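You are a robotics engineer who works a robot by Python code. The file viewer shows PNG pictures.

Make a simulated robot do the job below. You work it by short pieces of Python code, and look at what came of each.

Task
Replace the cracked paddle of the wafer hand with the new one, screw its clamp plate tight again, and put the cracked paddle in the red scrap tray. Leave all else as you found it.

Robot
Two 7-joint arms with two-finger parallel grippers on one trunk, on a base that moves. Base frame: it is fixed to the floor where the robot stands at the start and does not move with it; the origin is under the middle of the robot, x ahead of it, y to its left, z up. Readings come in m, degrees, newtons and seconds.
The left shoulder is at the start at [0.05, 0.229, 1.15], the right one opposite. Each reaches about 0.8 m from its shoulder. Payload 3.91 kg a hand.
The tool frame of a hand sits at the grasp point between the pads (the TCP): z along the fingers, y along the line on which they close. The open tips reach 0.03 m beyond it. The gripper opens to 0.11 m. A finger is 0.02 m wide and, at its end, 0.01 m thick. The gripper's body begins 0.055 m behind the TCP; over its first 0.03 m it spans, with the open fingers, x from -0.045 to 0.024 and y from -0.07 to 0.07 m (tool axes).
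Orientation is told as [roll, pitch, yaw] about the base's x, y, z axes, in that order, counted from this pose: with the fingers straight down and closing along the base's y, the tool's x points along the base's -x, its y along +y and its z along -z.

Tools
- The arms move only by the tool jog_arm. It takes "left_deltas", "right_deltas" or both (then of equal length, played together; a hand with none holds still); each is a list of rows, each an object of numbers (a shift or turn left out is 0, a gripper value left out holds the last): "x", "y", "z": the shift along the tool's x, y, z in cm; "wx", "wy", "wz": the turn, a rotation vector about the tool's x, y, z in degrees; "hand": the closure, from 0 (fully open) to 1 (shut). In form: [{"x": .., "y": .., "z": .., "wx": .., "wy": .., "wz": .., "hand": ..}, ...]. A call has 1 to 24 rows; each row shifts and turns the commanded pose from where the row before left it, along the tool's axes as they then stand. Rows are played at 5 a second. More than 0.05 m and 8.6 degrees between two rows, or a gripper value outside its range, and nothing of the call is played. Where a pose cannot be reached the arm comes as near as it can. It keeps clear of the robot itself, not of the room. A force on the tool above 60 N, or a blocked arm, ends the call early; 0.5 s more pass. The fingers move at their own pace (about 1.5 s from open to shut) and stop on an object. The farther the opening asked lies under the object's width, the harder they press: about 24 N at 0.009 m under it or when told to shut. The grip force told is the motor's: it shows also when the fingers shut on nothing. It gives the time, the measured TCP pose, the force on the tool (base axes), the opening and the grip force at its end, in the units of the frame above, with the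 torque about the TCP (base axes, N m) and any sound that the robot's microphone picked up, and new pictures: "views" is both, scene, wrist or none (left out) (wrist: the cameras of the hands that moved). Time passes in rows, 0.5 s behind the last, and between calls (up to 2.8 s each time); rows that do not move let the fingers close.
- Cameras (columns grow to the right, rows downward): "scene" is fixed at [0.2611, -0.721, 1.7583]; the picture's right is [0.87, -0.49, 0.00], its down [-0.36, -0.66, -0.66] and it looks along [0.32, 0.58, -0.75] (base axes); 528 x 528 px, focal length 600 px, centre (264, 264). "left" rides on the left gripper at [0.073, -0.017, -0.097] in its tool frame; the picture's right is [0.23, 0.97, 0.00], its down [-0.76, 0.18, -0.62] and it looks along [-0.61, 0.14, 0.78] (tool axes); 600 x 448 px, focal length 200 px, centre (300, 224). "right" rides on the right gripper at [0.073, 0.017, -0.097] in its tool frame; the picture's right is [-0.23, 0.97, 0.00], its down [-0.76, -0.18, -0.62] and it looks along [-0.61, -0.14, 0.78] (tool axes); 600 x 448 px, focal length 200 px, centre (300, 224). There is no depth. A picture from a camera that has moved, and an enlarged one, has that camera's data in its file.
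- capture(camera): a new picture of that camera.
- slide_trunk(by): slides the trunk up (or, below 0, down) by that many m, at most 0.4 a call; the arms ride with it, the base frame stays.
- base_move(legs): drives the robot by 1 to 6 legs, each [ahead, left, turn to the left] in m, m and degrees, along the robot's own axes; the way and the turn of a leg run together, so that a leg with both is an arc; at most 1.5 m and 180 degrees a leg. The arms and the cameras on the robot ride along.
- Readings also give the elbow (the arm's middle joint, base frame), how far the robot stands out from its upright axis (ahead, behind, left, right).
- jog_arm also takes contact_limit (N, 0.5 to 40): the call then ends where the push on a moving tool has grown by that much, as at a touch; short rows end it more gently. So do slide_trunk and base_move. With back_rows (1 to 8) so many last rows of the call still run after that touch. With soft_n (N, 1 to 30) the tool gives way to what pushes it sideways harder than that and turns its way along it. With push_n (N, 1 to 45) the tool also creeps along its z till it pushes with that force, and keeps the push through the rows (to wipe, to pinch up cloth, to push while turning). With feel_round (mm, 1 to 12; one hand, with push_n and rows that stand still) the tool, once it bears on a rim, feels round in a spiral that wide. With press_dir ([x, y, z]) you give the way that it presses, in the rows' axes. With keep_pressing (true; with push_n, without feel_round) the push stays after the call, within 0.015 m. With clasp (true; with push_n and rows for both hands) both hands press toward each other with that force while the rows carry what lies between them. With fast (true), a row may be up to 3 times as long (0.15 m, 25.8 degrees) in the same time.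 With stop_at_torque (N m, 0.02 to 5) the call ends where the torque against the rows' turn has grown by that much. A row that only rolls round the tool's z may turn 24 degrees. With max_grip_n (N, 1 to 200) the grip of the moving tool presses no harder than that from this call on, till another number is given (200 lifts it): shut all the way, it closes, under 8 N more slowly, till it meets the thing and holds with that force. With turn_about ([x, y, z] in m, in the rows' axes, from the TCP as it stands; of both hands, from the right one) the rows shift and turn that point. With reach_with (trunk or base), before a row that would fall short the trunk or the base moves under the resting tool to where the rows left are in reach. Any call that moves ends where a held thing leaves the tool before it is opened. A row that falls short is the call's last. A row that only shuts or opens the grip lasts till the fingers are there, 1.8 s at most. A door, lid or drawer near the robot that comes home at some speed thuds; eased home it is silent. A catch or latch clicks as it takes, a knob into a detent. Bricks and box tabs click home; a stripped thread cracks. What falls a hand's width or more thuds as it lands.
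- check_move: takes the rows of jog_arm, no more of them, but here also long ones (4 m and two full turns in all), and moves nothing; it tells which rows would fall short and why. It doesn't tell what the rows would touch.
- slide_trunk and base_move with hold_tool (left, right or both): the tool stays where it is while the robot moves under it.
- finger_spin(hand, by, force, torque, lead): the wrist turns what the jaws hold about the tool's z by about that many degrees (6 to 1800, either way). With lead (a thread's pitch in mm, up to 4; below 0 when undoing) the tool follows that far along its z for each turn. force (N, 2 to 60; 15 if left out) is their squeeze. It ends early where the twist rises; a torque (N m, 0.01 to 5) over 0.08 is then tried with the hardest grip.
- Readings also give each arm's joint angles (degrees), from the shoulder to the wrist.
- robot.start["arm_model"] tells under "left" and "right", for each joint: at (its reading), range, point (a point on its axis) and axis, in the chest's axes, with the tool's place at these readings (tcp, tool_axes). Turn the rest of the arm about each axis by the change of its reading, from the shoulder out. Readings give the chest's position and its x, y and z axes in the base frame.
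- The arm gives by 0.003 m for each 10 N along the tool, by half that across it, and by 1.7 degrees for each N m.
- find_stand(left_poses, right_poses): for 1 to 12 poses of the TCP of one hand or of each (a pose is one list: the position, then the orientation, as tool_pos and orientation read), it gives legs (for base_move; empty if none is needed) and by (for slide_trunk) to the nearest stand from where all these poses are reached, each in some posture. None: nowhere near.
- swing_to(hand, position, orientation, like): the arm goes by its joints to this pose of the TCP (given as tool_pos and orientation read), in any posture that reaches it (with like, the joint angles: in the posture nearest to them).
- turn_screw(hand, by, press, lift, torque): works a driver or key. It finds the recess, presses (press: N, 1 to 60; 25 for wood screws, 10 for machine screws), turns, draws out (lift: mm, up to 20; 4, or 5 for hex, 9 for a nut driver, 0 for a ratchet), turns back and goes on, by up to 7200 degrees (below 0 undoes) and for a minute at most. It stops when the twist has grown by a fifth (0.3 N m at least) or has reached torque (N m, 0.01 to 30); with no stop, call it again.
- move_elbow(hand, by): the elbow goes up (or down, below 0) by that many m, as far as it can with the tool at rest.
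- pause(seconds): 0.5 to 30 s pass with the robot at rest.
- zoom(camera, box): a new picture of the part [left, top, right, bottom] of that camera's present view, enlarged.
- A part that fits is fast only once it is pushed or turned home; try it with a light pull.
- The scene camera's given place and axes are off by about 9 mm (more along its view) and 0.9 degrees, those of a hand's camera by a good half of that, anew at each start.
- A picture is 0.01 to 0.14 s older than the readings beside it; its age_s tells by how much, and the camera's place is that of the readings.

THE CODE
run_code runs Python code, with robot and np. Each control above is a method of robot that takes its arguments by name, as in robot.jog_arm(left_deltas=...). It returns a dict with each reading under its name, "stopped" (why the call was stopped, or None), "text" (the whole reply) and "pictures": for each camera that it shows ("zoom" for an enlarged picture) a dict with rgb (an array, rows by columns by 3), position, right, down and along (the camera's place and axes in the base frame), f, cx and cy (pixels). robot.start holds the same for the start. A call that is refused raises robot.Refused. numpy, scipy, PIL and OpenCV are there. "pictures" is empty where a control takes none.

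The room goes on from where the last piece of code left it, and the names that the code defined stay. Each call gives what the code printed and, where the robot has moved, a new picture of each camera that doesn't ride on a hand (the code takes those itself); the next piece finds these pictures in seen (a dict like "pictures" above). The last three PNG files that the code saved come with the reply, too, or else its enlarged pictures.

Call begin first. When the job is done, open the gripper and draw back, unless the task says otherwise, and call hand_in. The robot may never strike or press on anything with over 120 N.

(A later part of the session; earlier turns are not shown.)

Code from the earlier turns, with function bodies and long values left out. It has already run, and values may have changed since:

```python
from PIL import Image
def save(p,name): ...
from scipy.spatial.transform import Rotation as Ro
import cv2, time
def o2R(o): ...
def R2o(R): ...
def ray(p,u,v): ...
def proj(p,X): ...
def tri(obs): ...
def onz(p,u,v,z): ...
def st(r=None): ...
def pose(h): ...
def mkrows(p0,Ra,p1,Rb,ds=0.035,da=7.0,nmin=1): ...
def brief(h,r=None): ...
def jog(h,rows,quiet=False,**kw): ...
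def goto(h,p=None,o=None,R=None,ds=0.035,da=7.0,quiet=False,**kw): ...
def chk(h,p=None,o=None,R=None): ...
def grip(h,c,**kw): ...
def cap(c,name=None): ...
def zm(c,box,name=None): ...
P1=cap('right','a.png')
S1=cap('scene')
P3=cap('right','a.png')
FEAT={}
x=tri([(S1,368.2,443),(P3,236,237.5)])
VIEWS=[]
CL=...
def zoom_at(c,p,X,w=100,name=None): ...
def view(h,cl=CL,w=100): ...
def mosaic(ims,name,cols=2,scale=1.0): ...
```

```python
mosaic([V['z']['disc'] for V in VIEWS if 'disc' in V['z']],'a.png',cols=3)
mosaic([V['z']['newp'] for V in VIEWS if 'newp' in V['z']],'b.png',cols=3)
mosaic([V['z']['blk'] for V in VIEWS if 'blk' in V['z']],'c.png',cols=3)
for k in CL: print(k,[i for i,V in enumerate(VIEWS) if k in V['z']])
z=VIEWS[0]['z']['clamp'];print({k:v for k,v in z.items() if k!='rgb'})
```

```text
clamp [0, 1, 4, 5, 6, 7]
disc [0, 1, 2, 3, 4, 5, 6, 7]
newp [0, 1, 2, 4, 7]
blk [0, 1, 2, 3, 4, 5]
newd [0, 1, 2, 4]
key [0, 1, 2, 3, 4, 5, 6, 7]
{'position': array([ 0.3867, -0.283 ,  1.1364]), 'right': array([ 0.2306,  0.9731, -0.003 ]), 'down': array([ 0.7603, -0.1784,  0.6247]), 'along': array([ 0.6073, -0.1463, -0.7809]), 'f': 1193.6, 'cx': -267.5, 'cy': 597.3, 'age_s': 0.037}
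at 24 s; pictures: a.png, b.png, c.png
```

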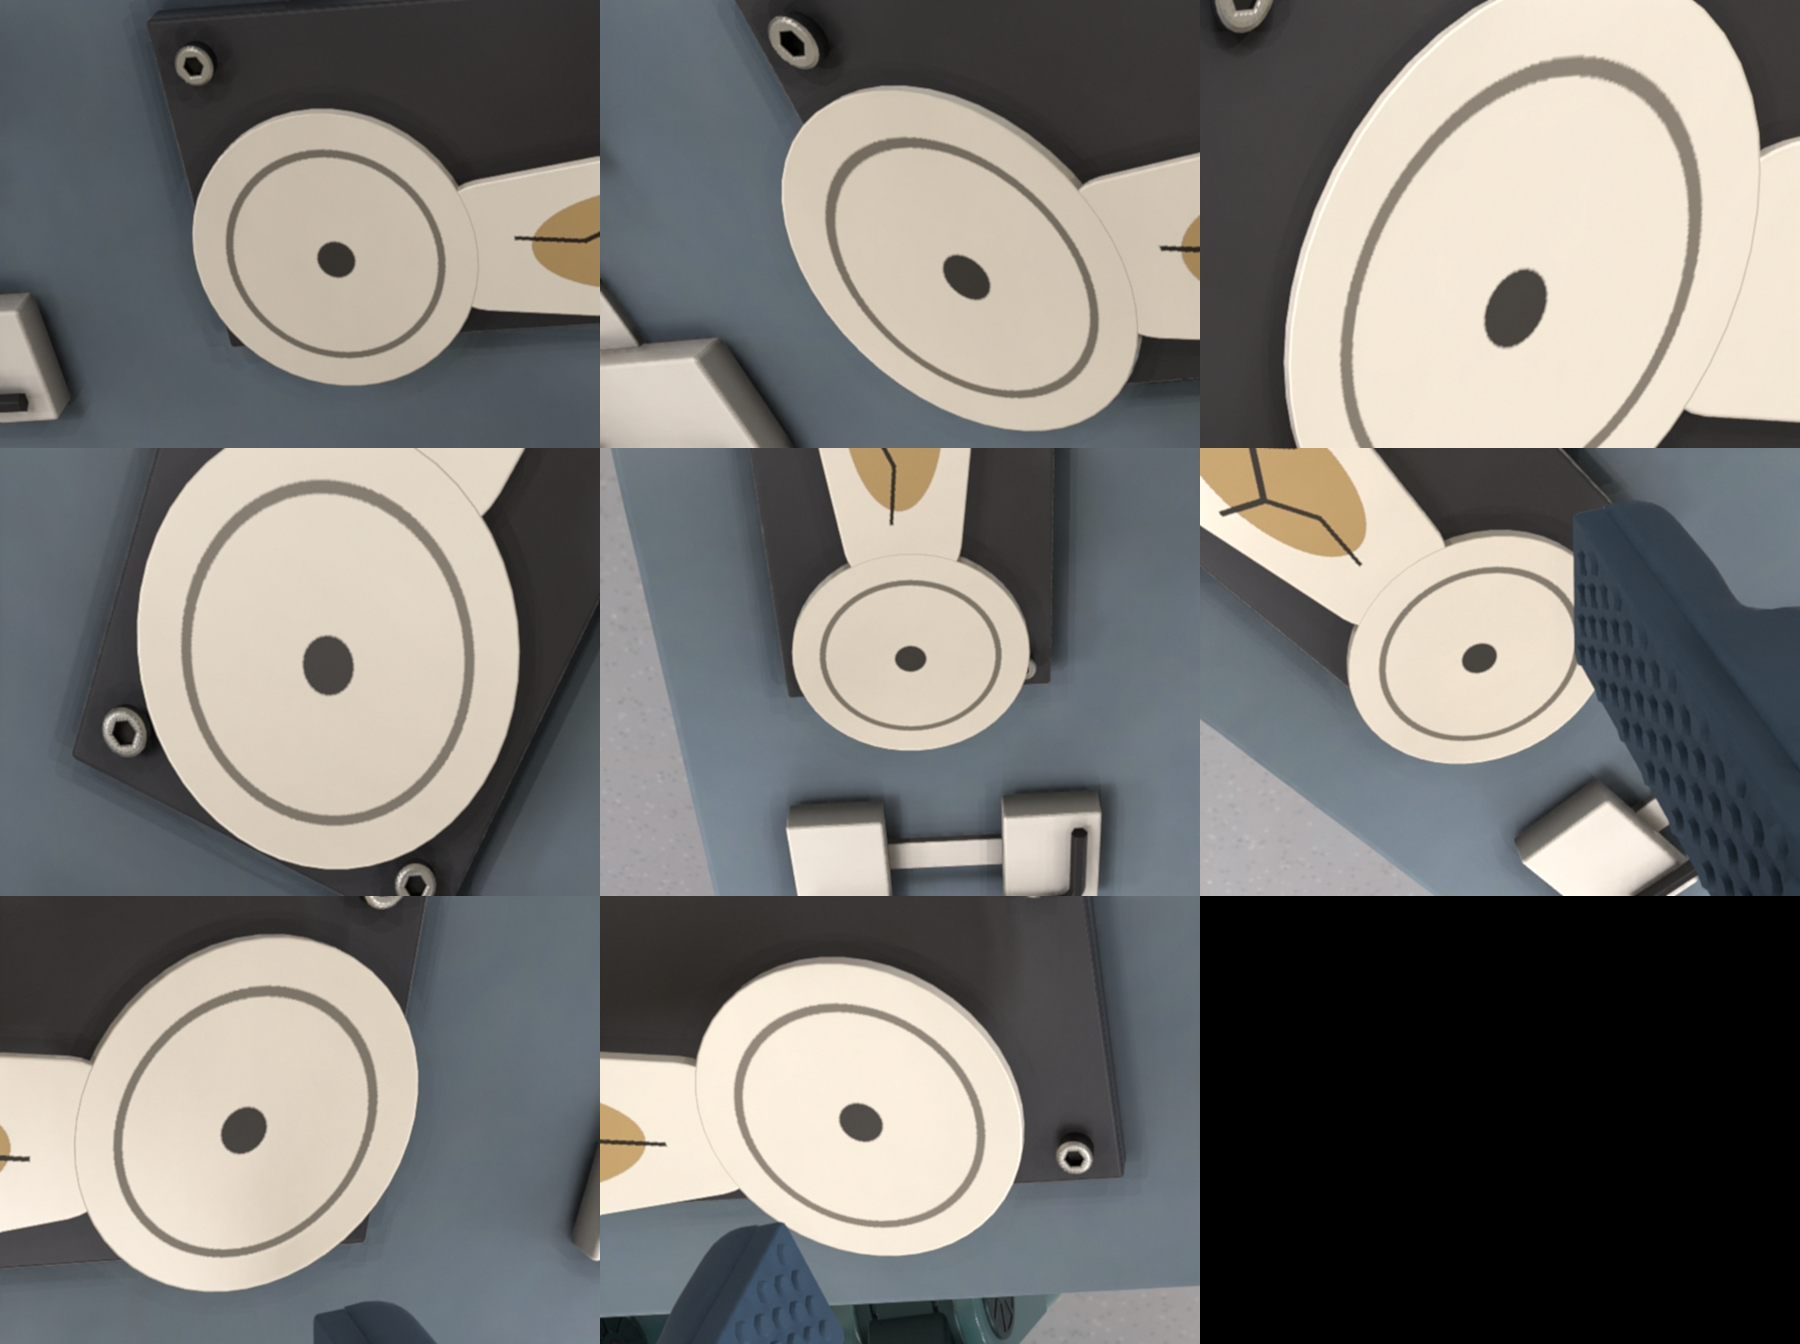

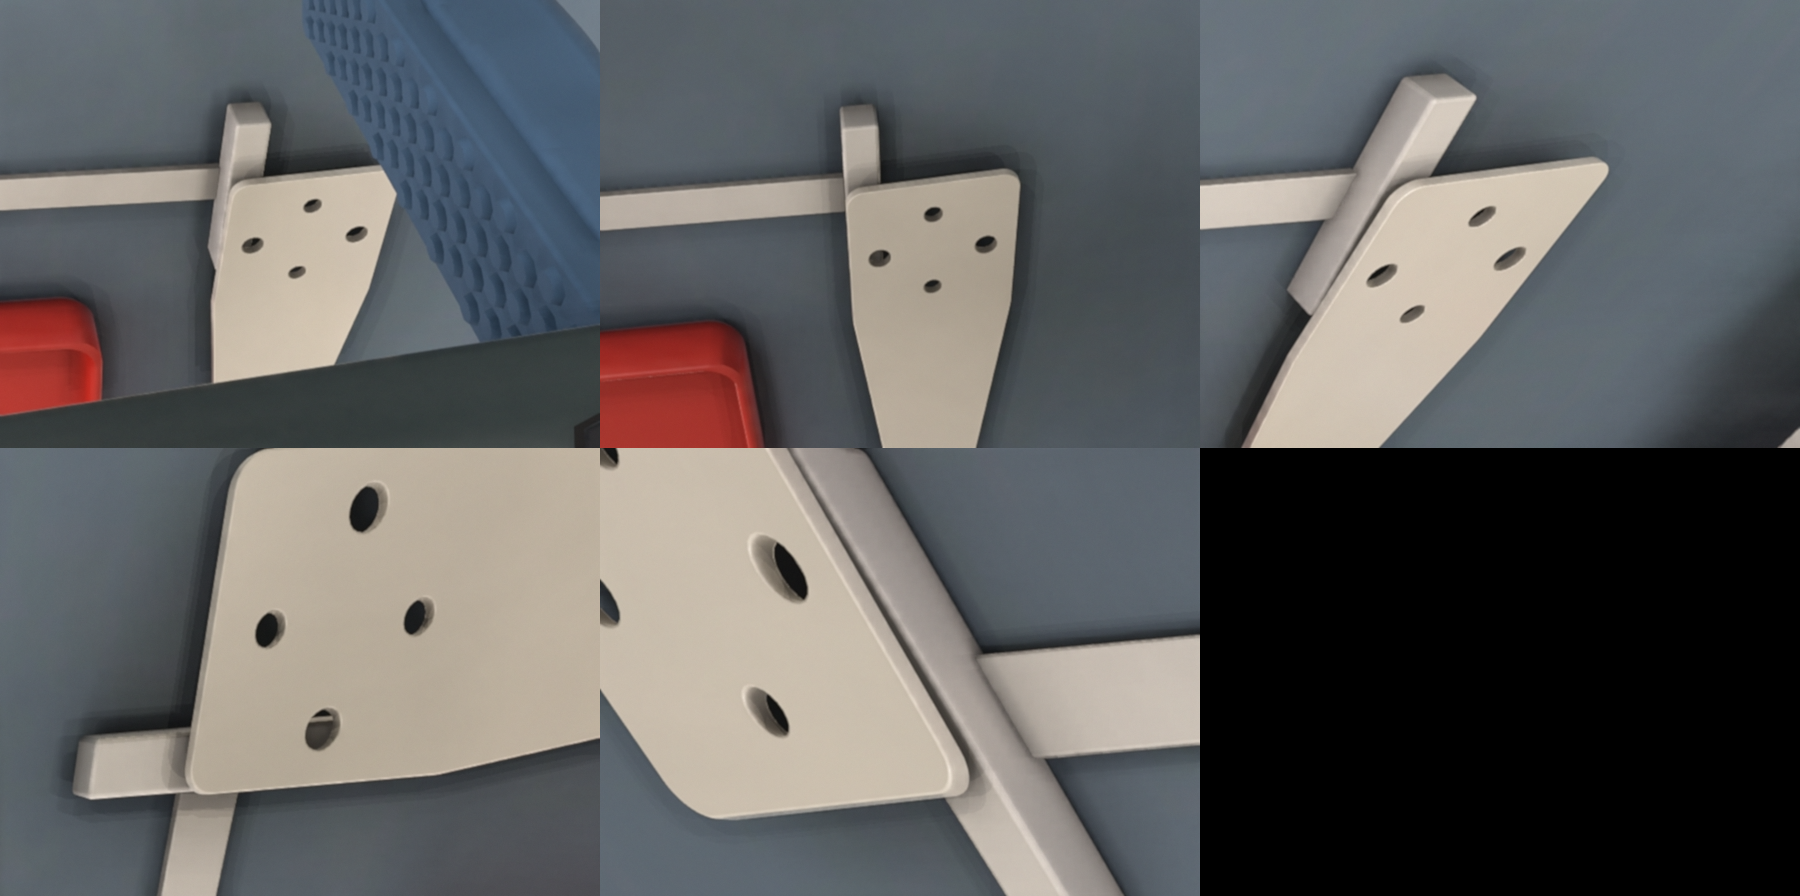

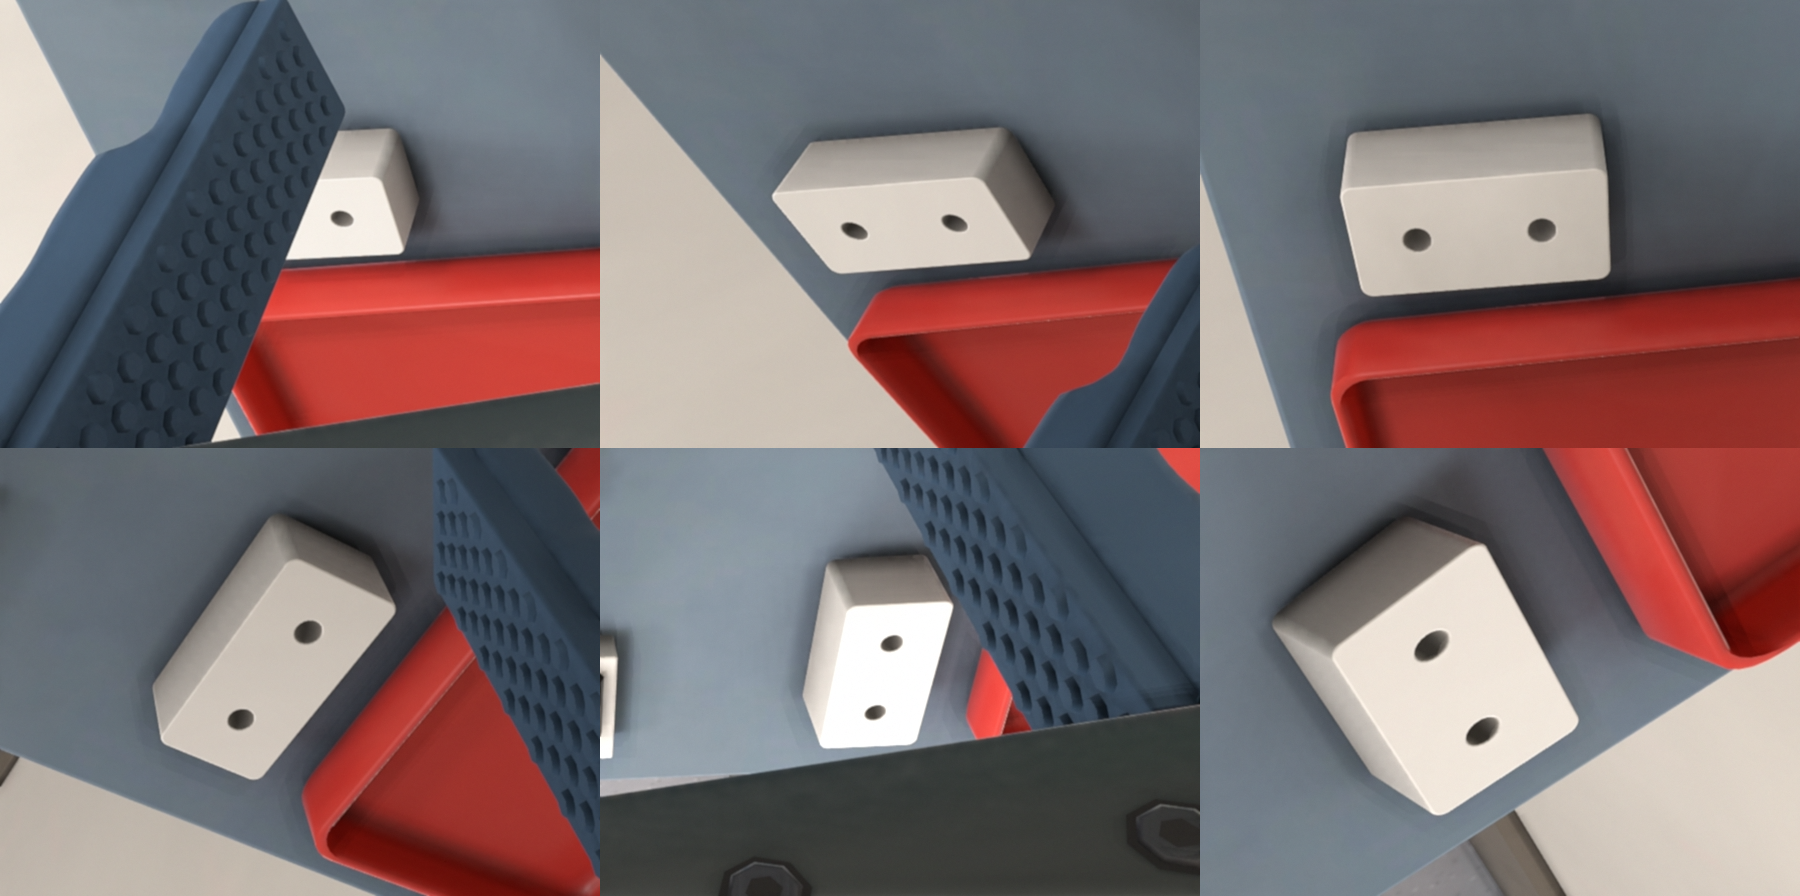

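```python
from scipy.optimize import least_squares
OBS=[]
def add(vi,cl,**pts):
    for k,uv in pts.items(): OBS.append((VIEWS[vi]['z'][cl],k,np.array(uv,float),VIEWS[vi]['h'],vi))
for i,uv in enumerate([(336,259),(366,277),(315,308),(328,217),(310,210.5),(279,210),(244,234),(261,226)]): add(i,'disc',A=uv)
add(0,'disc',G2=(194,66));add(1,'disc',G2=(193,43));add(3,'disc',G2=(124,285));add(7,'disc',G2=(474,262))
add(0,'clamp',E1=(318,238),E2=(175,247),F1=(271,172))
add(1,'clamp',E1=(390.5,271),E2=(236.5,284),F1=(312,185),F2=(319,379))
add(4,'clamp',E1=(345,108),E2=(360,304),F1=(257,220),F2=(448,207))
add(5,'clamp',E1=(254,107),E2=(386.5,225.5),F2=(376,92),F1=(267,249))
add(6,'clamp',E1=(236,163.5),E2=(392,152),F2=(274,72),F1=(333,260))
add(7,'clamp',E1=(298,145),E2=(443,136.5),F2=(284,75),F1=(403,228))
add(0,'newp',D1=(312,205),D2=(297,272),D3=(252,245),D4=(356,234))
add(1,'newp',D1=(333,214),D2=(332.5,286),D3=(279.5,258),D4=(386,244))
add(2,'newp',D1=(282,216),D2=(212,314),D3=(181.5,275),D4=(310,258))
add(4,'newp',D1=(270,181),D2=(419,168),D3=(322,281),D4=(368,59))
add(7,'newp',D1=(166,263),D3=(178,120))
add(0,'blk',C1=(342,218));add(1,'blk',C1=(354,223),C2=(254,231));add(2,'blk',C1=(342,230),C2=(217,240))
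add(3,'blk',C1=(308,184),C2=(240.5,271));add(4,'blk',C1=(291.5,195),C2=(275,264.5));add(5,'blk',C1=(231,197),C2=(282,283))
def corr(p,c):
    Rn=np.array([p['right'],p['down'],p['along']]).T
    U,_,Vt=np.linalg.svd(Rn);Rn=U@Vt
    Rt=Rn@Ro.from_rotvec(c[3:6]).as_matrix()
    q=dict(p);q['position']=np.array(p['position'])+Rn@c[:3];q['right'],q['down'],q['along']=Rt.T
    if len(c)>6: q['f']=p['f']*(1+c[6])
    return q
def bundle(OBS,nf=6):
    names=sorted(set(o[1] for o in OBS))
    X0=[tri([(o[0],*o[2]) for o in OBS if o[1]==n])[0] for n in names]
    def res(x):
        c=x[:nf];X=dict(zip(names,x[nf:].reshape(-1,3)))
        return np.concatenate([proj(corr(o[0],c),X[o[1]])-o[2] for o in OBS])
    s=least_squares(res,np.r_[np.zeros(nf),np.ravel(X0)],loss='soft_l1',f_scale=2,x_scale=1e-3)
    cov=np.linalg.inv(s.jac.T@s.jac)*np.mean(s.fun**2)
    print('c',s.x[:3]*1e3,np.degrees(s.x[3:6]),s.x[6:nf],'sd',np.sqrt(np.diag(cov))[:nf]*1e3,'rms',np.sqrt(np.mean(s.fun**2)))
    return s.x[:nf],dict(zip(names,s.x[nf:].reshape(-1,3))),s.fun.reshape(-1,2)
c7,X7,e7=bundle(OBS,7)
cR,X,e=bundle(OBS)
for k in X: print(k,X[k],X7[k])
for vi in range(8): print(vi,[(o[1],np.round(ee,1).tolist()) for o,ee in zip(OBS,e) if o[4]==vi])
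```

```text
c [  1.0584   2.6222 -13.6283] [ 0.1629 -0.0308  0.1187] [0.0078] sd [0.3753 1.2542 1.5035 1.7572 1.1592 0.9583 3.7488] rms 2.3442853453456114
c [  1.1904   2.461  -11.642 ] [ 0.1695 -0.0586  0.0949] [] sd [0.3953 1.209  1.1998 1.8931 1.275  1.0313] rms 2.411371355072087
A [ 0.4714 -0.3485  0.9066] [ 0.4713 -0.3484  0.9069]
C1 [ 0.5963 -0.4522  0.8773] [ 0.5962 -0.452   0.8776]
C2 [ 0.5913 -0.4816  0.8775] [ 0.5911 -0.4814  0.8779]
D1 [ 0.6278 -0.2039  0.8686] [ 0.628  -0.204   0.8688]
D2 [ 0.656  -0.2084  0.8672] [ 0.6563 -0.2085  0.8672]
D3 [ 0.639 -0.222  0.869] [ 0.6393 -0.2221  0.8694]
D4 [ 0.6446 -0.1903  0.8668] [ 0.6449 -0.1903  0.8669]
E1 [ 0.4981 -0.1884  0.9158] [ 0.4981 -0.1883  0.9159]
E2 [ 0.4935 -0.2162  0.9158] [ 0.4935 -0.2162  0.916 ]
F1 [ 0.4801 -0.1995  0.9212] [ 0.48   -0.1995  0.9214]
F2 [ 0.5116 -0.2047  0.9211] [ 0.5117 -0.2047  0.9212]
G2 [ 0.4354 -0.3749  0.8687] [ 0.4354 -0.3749  0.8688]
0 [('A', [4.0, -0.5]), ('G2', [2.1, -1.9]), ('E1', [3.5, -1.8]), ('E2', [3.1, -1.3]), ('F1', [6.0, -1.9]), ('D1', [2.7, -1.0]), ('D2', [2.5, 0.3]), ('D3', [2.6, -1.3]), ('D4', [3.3, 0.2]), ('C1', [2.9, -0.3])]
1 [('A', [2.8, 0.9]), ('G2', [0.3, -0.0]), ('E1', [0.1, 0.4]), ('E2', [0.1, 0.5]), ('F1', [0.0, 1.9]), ('F2', [0.7, 1.0]), ('D1', [-0.5, -0.5]), ('D2', [-0.2, 1.0]), ('D3', [-0.6, -0.7]), ('D4', [-0.4, 1.1]), ('C1', [2.2, -1.0]), ('C2', [2.2, -1.3])]
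2 [('A', [-0.6, -3.8]), ('D1', [-1.0, -2.4]), ('D2', [-0.8, -0.2]), ('D3', [-0.6, -2.3]), ('D4', [-0.9, 0.0]), ('C1', [0.0, -1.5]), ('C2', [0.6, -1.6])]
3 [('A', [3.3, 9.6]), ('G2', [1.2, 6.4]), ('C1', [0.4, 4.6]), ('C2', [0.6, 4.3])]
4 [('A', [-2.8, 0.7]), ('E1', [-4.1, 1.7]), ('E2', [-4.1, 1.6]), ('F1', [-4.3, 2.0]), ('F2', [-4.7, 0.2]), ('D1', [-4.5, 1.2]), ('D2', [-0.6, 0.0]), ('D3', [-4.2, 1.4]), ('D4', [-0.8, -0.1]), ('C1', [-2.9, -0.1]), ('C2', [-3.0, -0.4])]
5 [('A', [2.5, 1.7]), ('E1', [2.6, 0.6]), ('E2', [2.8, 0.8]), ('F2', [0.9, 0.7]), ('F1', [0.7, 1.3]), ('C1', [2.5, 1.1]), ('C2', [2.1, 0.8])]
6 [('A', [-0.8, -0.1]), ('E1', [-4.5, -1.3]), ('E2', [-4.2, -1.2]), ('F2', [-6.4, -1.7]), ('F1', [-5.7, -5.0])]
7 [('A', [0.0, 0.8]), ('G2', [0.1, 2.5]), ('E1', [-0.1, -1.5]), ('E2', [0.3, -1.1]), ('F2', [1.1, 0.3]), ('F1', [0.8, -1.1]), ('D1', [-2.4, -1.3]), ('D3', [-1.7, -1.3])]
at 24 s; pictures: none, as the robot has not moved
```

```python
CL.update(clamp=(X['E1']+X['E2'])/2,disc=X['A'],newp=(X['D1']+X['D2'])/2,blk=(X['C1']+X['C2'])/2)
n0=len(VIEWS)
goto('right',[0.47,-0.36,1.04],[0,0,-135])
for p,o in [([0.49,-0.30,1.03],[0,-30,-90]),([0.49,-0.38,1.02],[0,25,-90]),([0.49,-0.30,1.04],[30,0,-90]),([0.50,-0.32,1.05],[0,-35,0])]:
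    c=chk('right',p,o)
    if 'every row' not in c['text']: continue
    r=goto('right',p,o); print(r['right_joint angles']); view('right')
mosaic([V['full'] for V in VIEWS[n0:]],'a.png')
print([list(V['z']) for V in VIEWS[n0:]])
mosaic([V['z'][k] for V in VIEWS[n0:] for k in ('clamp','disc','newp','blk') if k in V['z']],'b.png',cols=3)
```

```text
right pos [ 0.4695 -0.3606  1.0408] ori [   0.3    0.  -134.8] F [-0.4  0.4  0.3] M [-0.02  0.01  0.02] w 0.1098 g 0.2 stop None
every row is in reach
right pos [ 0.4906 -0.3013  1.0292] ori [ -0.6 -29.7 -90.2] F [ 0.1 -0.2 -0.4] M [-0.01  0.06 -0.02] w 0.1098 g 0.1 stop None
[-54.2, 146.7, 45.9, 94.0, -80.9, 90.3, -42.6]
every row is in reach
right pos [ 0.4906 -0.3815  1.0204] ori [  0.3  25.4 -89.7] F [-0.1 -0.2 -0.1] M [0.01 0.03 0.02] w 0.1098 g 0.1 stop None
[-54.6, 119.9, 44.4, 77.9, -44.8, 77.2, -85.9]
every row is in reach
right pos [ 0.4894 -0.2977  1.04  ] ori [ 30.2   0.1 -89.9] F [ 0.1  0.  -1. ] M [-0.02  0.    0.01] w 0.1098 g 0.0 stop None
[-33.6, 126.0, 30.4, 116.4, -92.2, 49.7, -35.0]
every row is in reach
right pos [ 0.5012 -0.3205  1.0477] ori [  0.  -34.8   0.1] F [ 0.  -0.5 -0.6] M [-0.02  0.04  0.03] w 0.1098 g 0.0 stop None
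[-30.2, 123.6, 26.2, 115.7, -95.9, 45.9, -126.3]
[['disc', 'blk', 'key'], ['clamp', 'disc', 'newp', 'blk', 'key'], ['clamp', 'disc', 'newp', 'blk', 'newd', 'key'], ['clamp', 'disc', 'newp', 'blk', 'newd', 'key']]
at 36 s; pictures: scene, a.png
```

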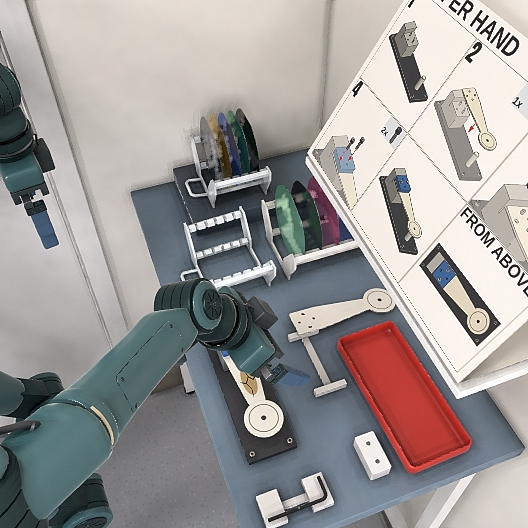

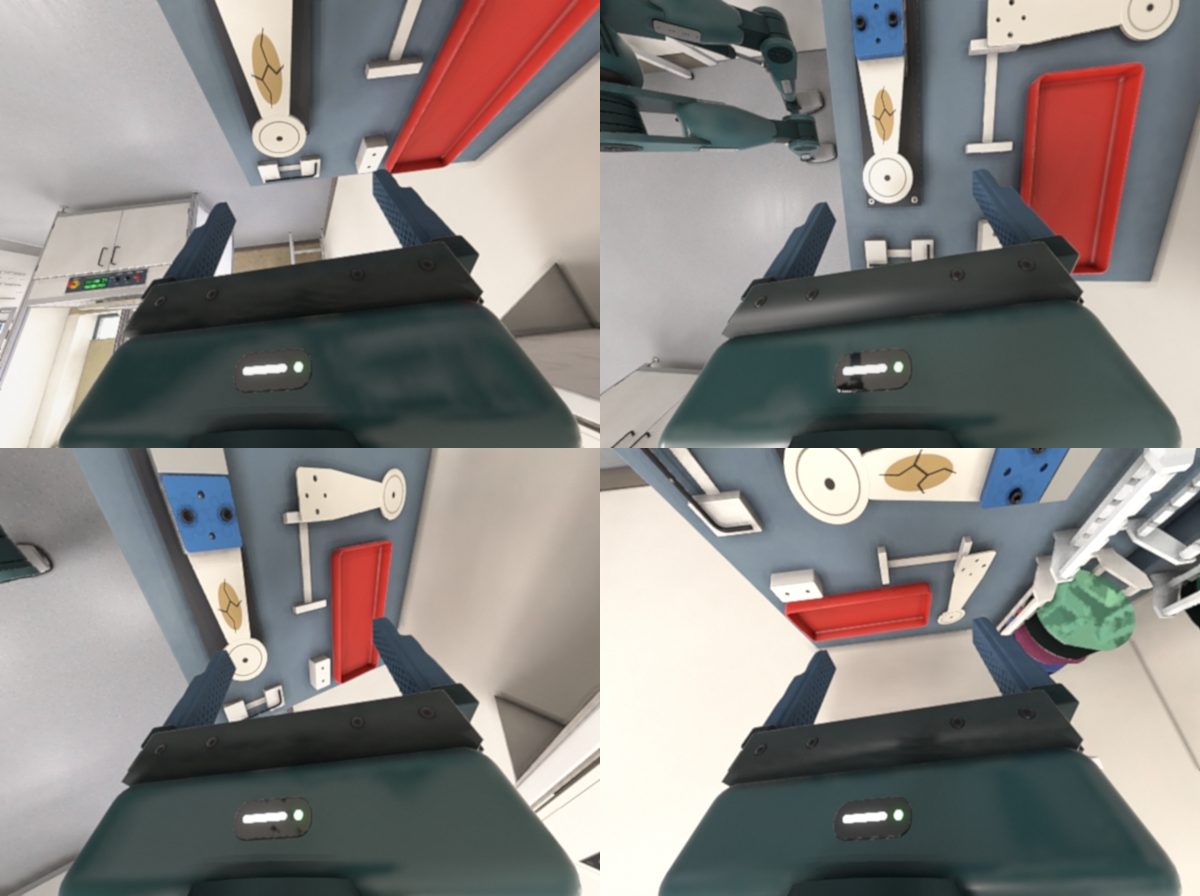

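```python
L=[(i,k) for i in range(n0,len(VIEWS)) for k in ('clamp','disc','newp','blk') if k in VIEWS[i]['z']]
print(L)
mosaic([VIEWS[i]['z'][k] for i,k in L[:6]],'a.png',cols=3)
mosaic([VIEWS[i]['z'][k] for i,k in L[6:]],'b.png',cols=3)
mosaic([VIEWS[i]['z']['newd'] for i in range(len(VIEWS)) if 'newd' in VIEWS[i]['z']],'c.png',cols=3)
print([i for i in range(len(VIEWS)) if 'newd' in VIEWS[i]['z']])
```

```text
[(8, 'disc'), (8, 'blk'), (9, 'clamp'), (9, 'disc'), (9, 'newp'), (9, 'blk'), (10, 'clamp'), (10, 'disc'), (10, 'newp'), (10, 'blk'), (11, 'clamp'), (11, 'disc'), (11, 'newp'), (11, 'blk')]
[0, 1, 2, 4, 10, 11]
at 36 s; pictures: a.png, b.png, c.png
```

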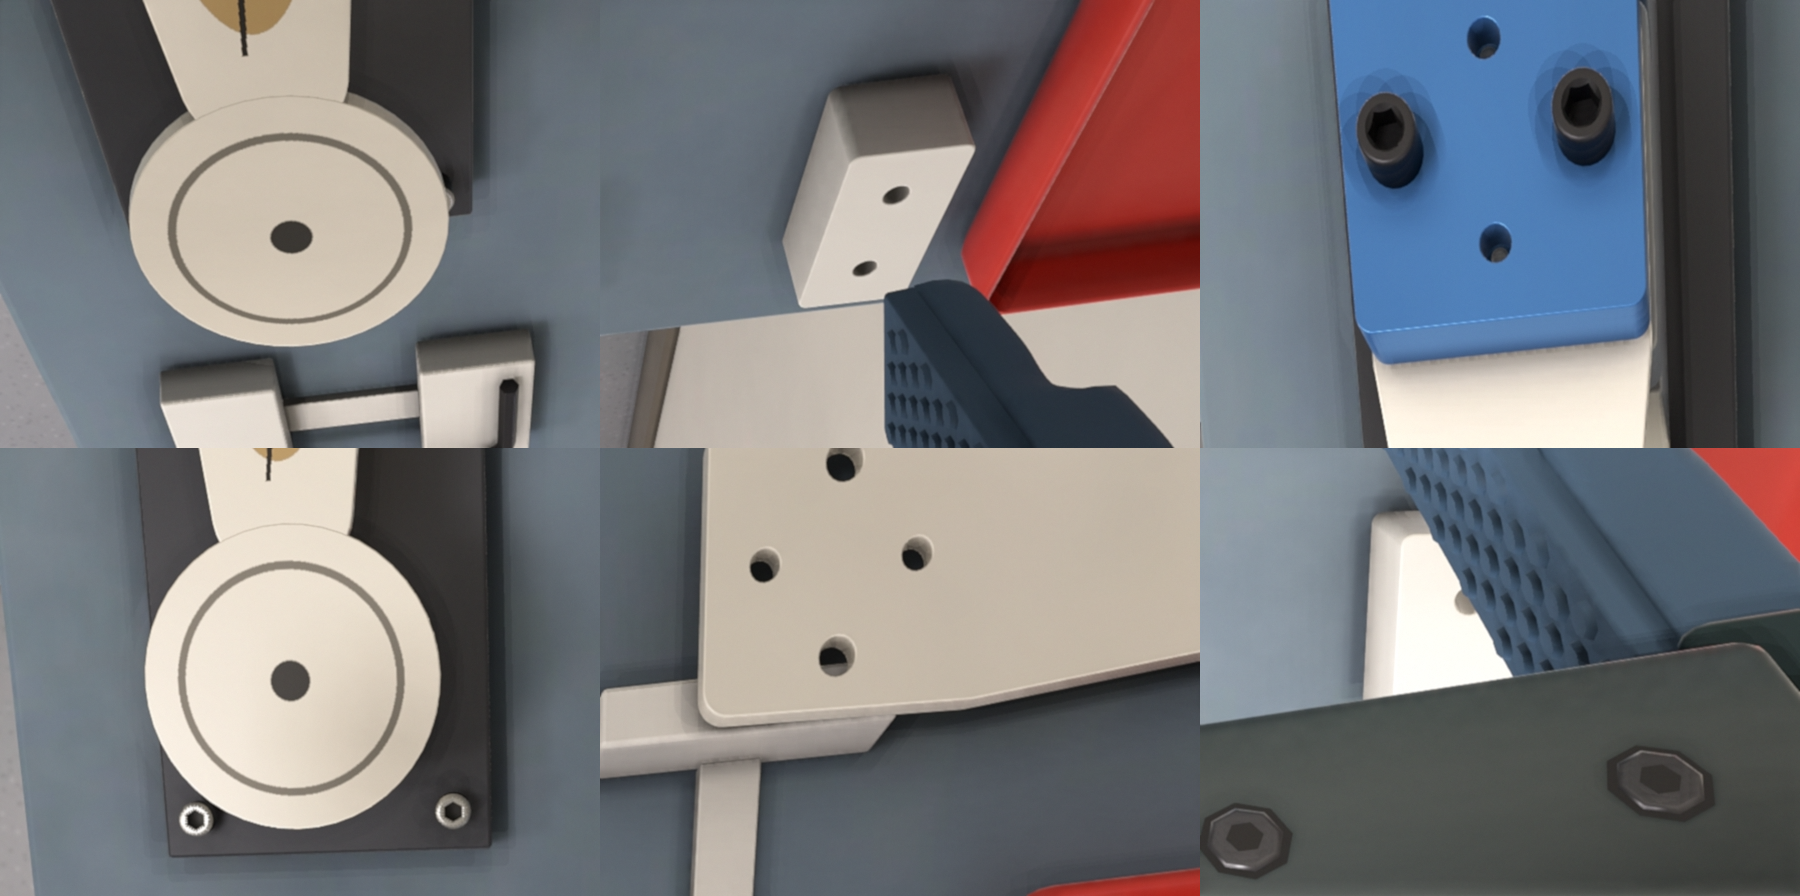

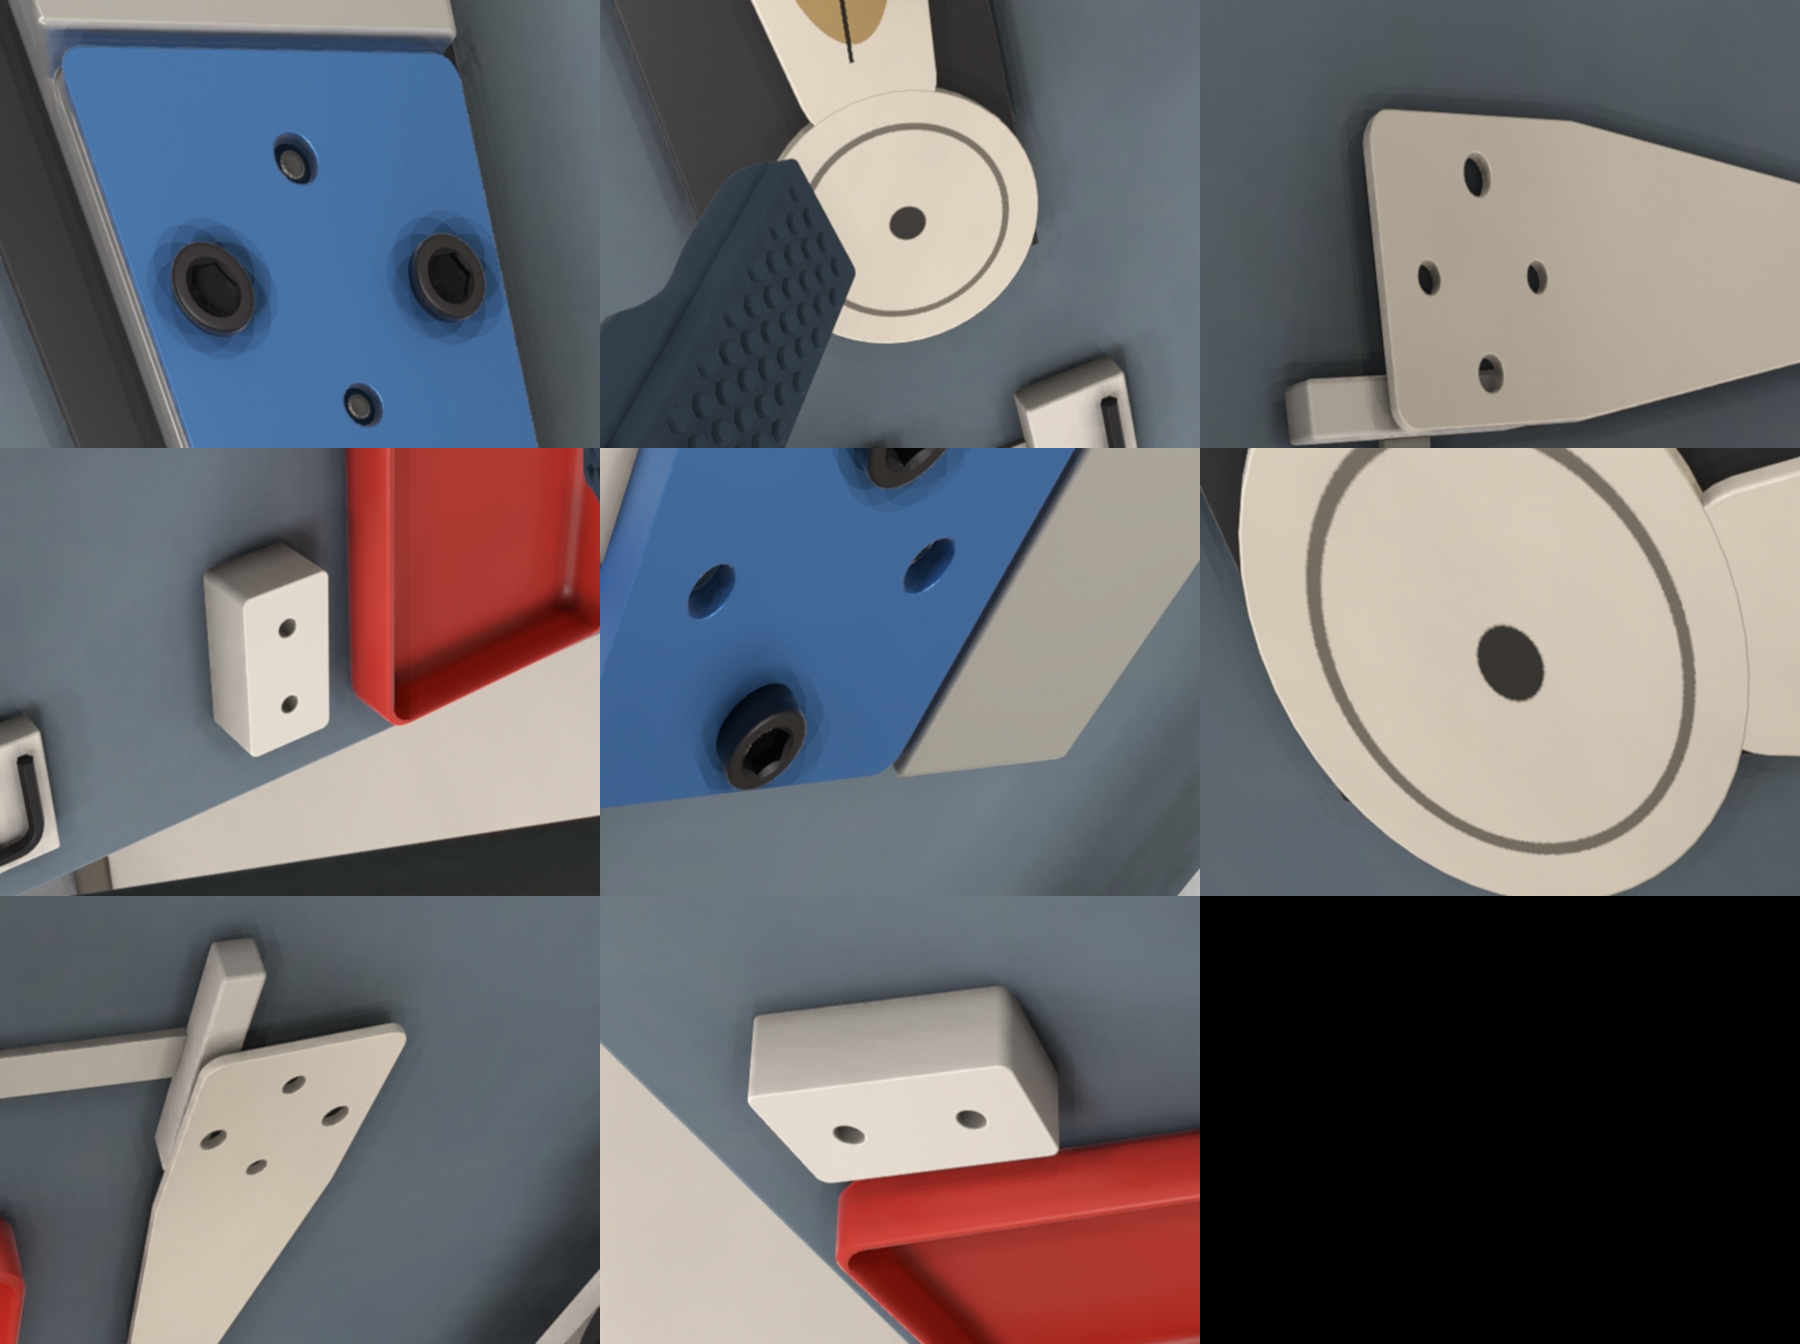

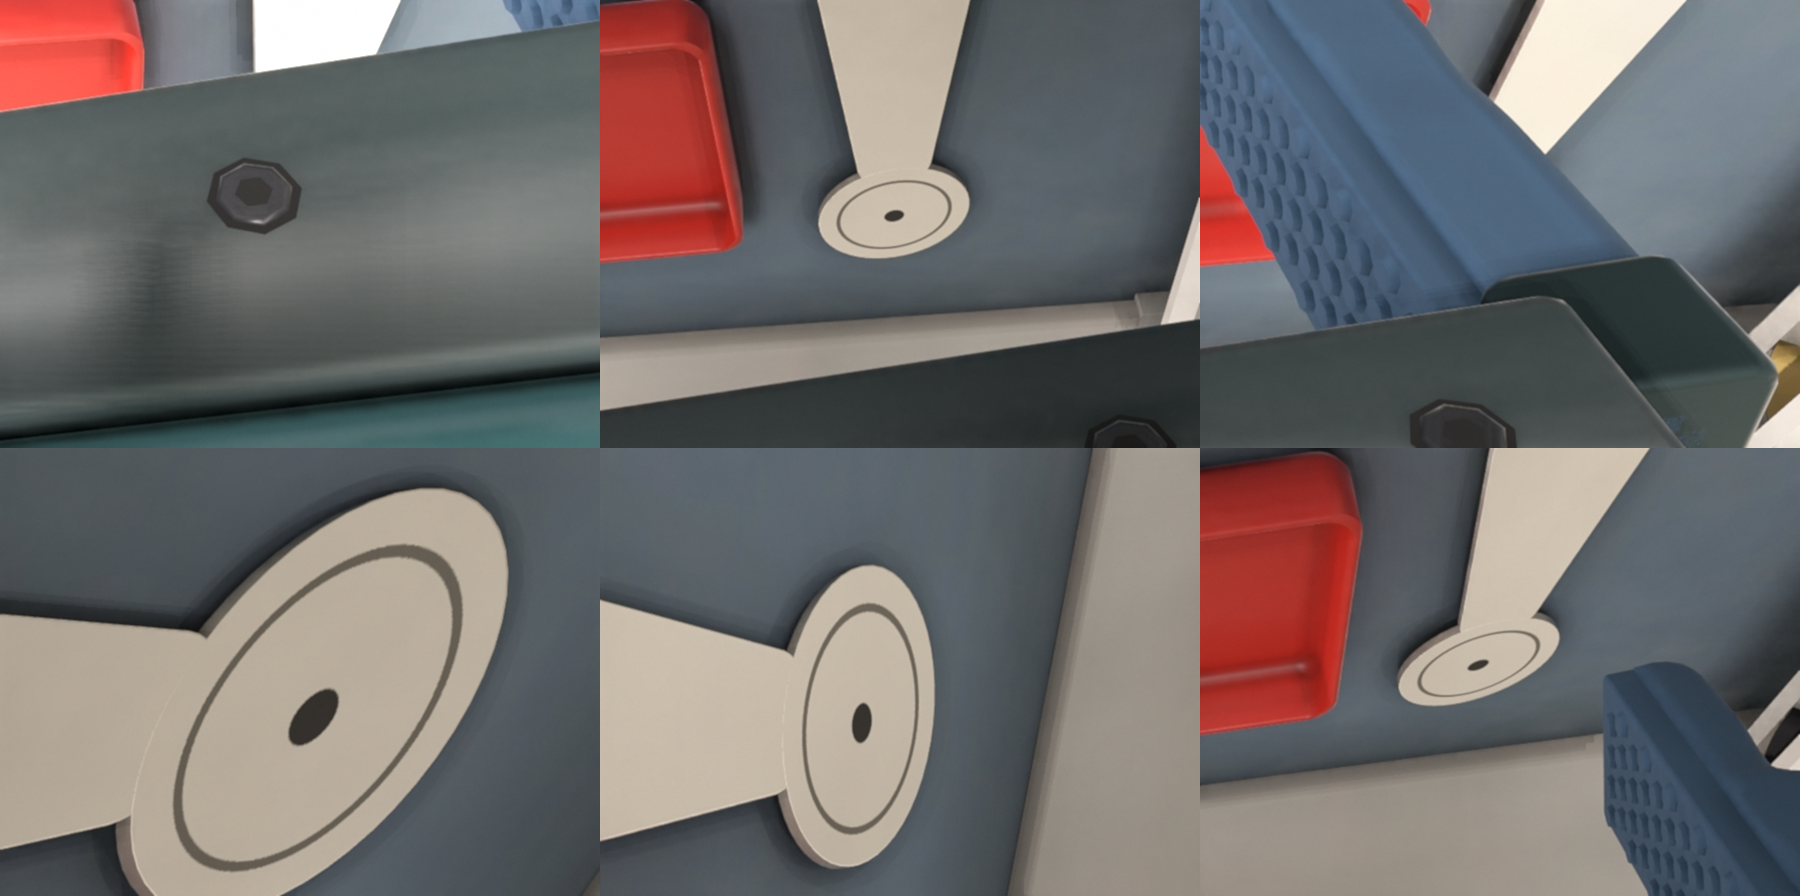

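```python
add(8,'disc',A=(291,237));add(8,'blk',C1=(296,195),C2=(265,268.5))
add(9,'clamp',E1=(284,37),E2=(295.5,243),F1=(187,129),F2=(382,104))
add(9,'disc',A=(290,232.5),G2=(196,372))
add(9,'newp',D1=(165,116.5),D2=(317,105),D3=(237,207))
add(10,'clamp',E1=(296,158),E2=(364,405),F1=(212,288),F2=(451,275))
add(10,'disc',A=(307.5,223));add(10,'newp',D1=(229.5,278),D2=(337,277),D3=(291,373.5),D4=(277,174))
add(10,'blk',C1=(287,180),C2=(289.5,256))
add(11,'clamp',E1=(329.5,117),E2=(111.5,143),F2=(166,300));add(11,'disc',A=(310.5,215))
add(11,'newp',D1=(294,188),D2=(256.5,270.5),D3=(213.5,243),D4=(335,220));add(11,'blk',C1=(371,223),C2=(249,238.5))
add(1,'newd',B=(294,215.5));add(4,'newd',B=(313.5,269));add(10,'newd',B=(262,274.5));add(11,'newd',B=(278,217))
def bundle2(OBS,nf=6,sp=0.0004,sr=0.001,spx=1.0,fixed={}):
    names=sorted(set(o[1] for o in OBS)-set(fixed)); vs=sorted(set(o[4] for o in OBS))
    X0=[tri([(o[0],*o[2]) for o in OBS if o[1]==n])[0] for n in names]
    nv=len(vs)*6
    def res(x):
        c=x[:nf];D=dict(zip(vs,x[nf:nf+nv].reshape(-1,6)));XX=dict(zip(names,x[nf+nv:].reshape(-1,3)));XX.update(fixed)
        out=[]
        for o in OBS:
            cc=c.copy();cc[:6]+=D[o[4]]
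            out.append((proj(corr(o[0],cc),XX[o[1]])-o[2])/spx)
        return np.r_[np.ravel(out),(x[nf:nf+nv].reshape(-1,6)/([sp]*3+[sr]*3)).ravel()]
    s=least_squares(res,np.r_[np.zeros(nf+nv),np.ravel(X0)],x_scale=1e-3,max_nfev=12)
    cov=np.linalg.inv(s.jac.T@s.jac)
    e=s.fun[:2*len(OBS)]
    print('c',s.x[:3]*1e3,np.degrees(s.x[3:6]),s.x[6:nf],'sd',np.sqrt(np.diag(cov))[:nf]*1e3,'rms',np.sqrt(np.mean(e**2)))
    return s.x[:nf],dict(zip(names,s.x[nf+nv:].reshape(-1,3))),s.x[nf:nf+nv].reshape(-1,6)
t=time.time()
c7,X7,D7=bundle2(OBS,7)
cR,X,D=bundle2(OBS)
print(time.time()-t)
for k in X: print(k,X[k],X7[k])
print(np.c_[D[:,:3]*1e3,np.degrees(D[:,3:])])
```

```text
c [  1.1553   1.6006 -10.1303] [ 0.2426  0.0442 -0.0105] [0.001] sd [0.2232 0.3972 0.5191 0.698  1.0243 1.0702 1.3094] rms 0.5052069768974582
c [ 1.1887  1.6118 -9.9838] [ 0.2394  0.0385 -0.017 ] [] sd [0.2186 0.3968 0.4812 0.694  1.0155 1.0593] rms 0.5036001091421204
14.164467334747314
A [ 0.4713 -0.3486  0.9047] [ 0.4713 -0.3486  0.9047]
B [ 0.7866 -0.2295  0.8581] [ 0.7867 -0.2295  0.858 ]
C1 [ 0.5964 -0.4521  0.8752] [ 0.5964 -0.452   0.8753]
C2 [ 0.5916 -0.4817  0.8753] [ 0.5915 -0.4816  0.8754]
D1 [ 0.6271 -0.2039  0.8669] [ 0.6271 -0.2039  0.8669]
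D2 [ 0.6548 -0.2083  0.8652] [ 0.6548 -0.2083  0.8652]
D3 [ 0.6385 -0.2218  0.8673] [ 0.6385 -0.2219  0.8673]
D4 [ 0.6434 -0.1902  0.8649] [ 0.6434 -0.1903  0.8649]
E1 [ 0.4976 -0.1887  0.9144] [ 0.4976 -0.1887  0.9143]
E2 [ 0.4931 -0.2164  0.9144] [ 0.4931 -0.2164  0.9143]
F1 [ 0.4795 -0.1999  0.9198] [ 0.4795 -0.1999  0.9197]
F2 [ 0.5111 -0.205   0.9196] [ 0.5112 -0.2051  0.9196]
G2 [ 0.4357 -0.3752  0.8664] [ 0.4357 -0.3752  0.8664]
[[ 0.2664 -0.1766 -0.1459  0.0273  0.009  -0.0162]
 [-0.4903 -0.5816  0.4279  0.0421 -0.0124  0.0242]
 [-0.2462 -0.4423 -0.2255  0.0341 -0.0109 -0.0197]
 [ 0.1646  0.6959  0.5869 -0.0751 -0.0135  0.034 ]
 [-0.8796  0.3235  0.3588 -0.0086 -0.0582 -0.0526]
 [ 0.1255  0.4089  0.125  -0.038   0.0098 -0.0166]
 [-0.4141  0.1332 -0.5036  0.0059 -0.043   0.0295]
 [-0.1095 -0.0383 -0.1054  0.0043 -0.0213  0.0076]
 [ 0.5471 -0.2742  0.1574  0.0369  0.0351 -0.0077]
 [ 0.673  -0.0505 -0.0832  0.0306  0.0876  0.0495]
 [-0.3942 -0.2565 -0.8261 -0.0044 -0.013  -0.0707]
 [ 0.7574  0.2585  0.2338 -0.0552  0.0309  0.0387]]
at 36 s; pictures: none, as the robot has not moved
```

```python
CAL={'right':cR,'left':np.zeros(6),'scene':np.zeros(6)}
def C(p,c='right'): return corr(p,CAL[c])
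# scene points read from earlier zooms
def zs(box,u,v): 
    s=max(box[2]-box[0],box[3]-box[1])/528; return np.array([box[0]+u*s,box[1]+v*s])
so={'E1':zs([190,295,280,385],235,212),'E2':zs([190,295,280,385],266,290),'F1':zs([190,295,280,385],196,257),'F2':zs([190,295,280,385],303,224),
 'D1':zs([280,270,400,390],85.5,230.5),'D2':zs([280,270,400,390],148.5,212.5),'D3':zs([280,270,400,390],133.5,250),'D4':zs([280,270,400,390],101.5,193),'B':zs([280,270,400,390],438,131),
 'A':zs([180,280,400,500],201,330.5),'G2':zs([180,280,400,500],173,417),'C1':zs([180,280,400,500],452,392),'C2':zs([180,280,400,500],474,435)}
s=least_squares(lambda c:np.r_[np.concatenate([proj(corr(S1,c),X[k])-so[k] for k in so])/0.3,c[:3]/0.012,c[3:]/0.016],np.zeros(6),x_scale=1e-3)
CAL['scene']=s.x;print(s.x,np.round(s.fun*0.3,1))
mosaic([VIEWS[i]['z']['key'] for i in (0,1,2,3,6,7)],'a.png',cols=3)
goto('right',[0.44,-0.32,1.10],[0,-50,0])
st();P4=cap('right','b.png')
```

```text
[ 0.004  -0.0026  0.0137 -0.0111  0.0024  0.011 ] [ 0.   0.   0.1  0.  -0.1 -0.1  0.1 -0.1  0.1 -0.   0.1  0.  -0.1 -0.   0.   0.1 -0.1  0.  -0.1  0.   0.   0.1  0.1 -0.  -0.  -0.1  0.1 -0.1  0.3 -0.2  0.
  0.2]
right pos [ 0.4388 -0.32    1.1022] ori [ -0.2 -50.1   0.2] F [-0.1 -0.5  0.7] M [ 0.01 -0.01  0.03] w 0.1098 g 0.0 stop None
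at 37 s; pictures: scene, a.png, b.png
```

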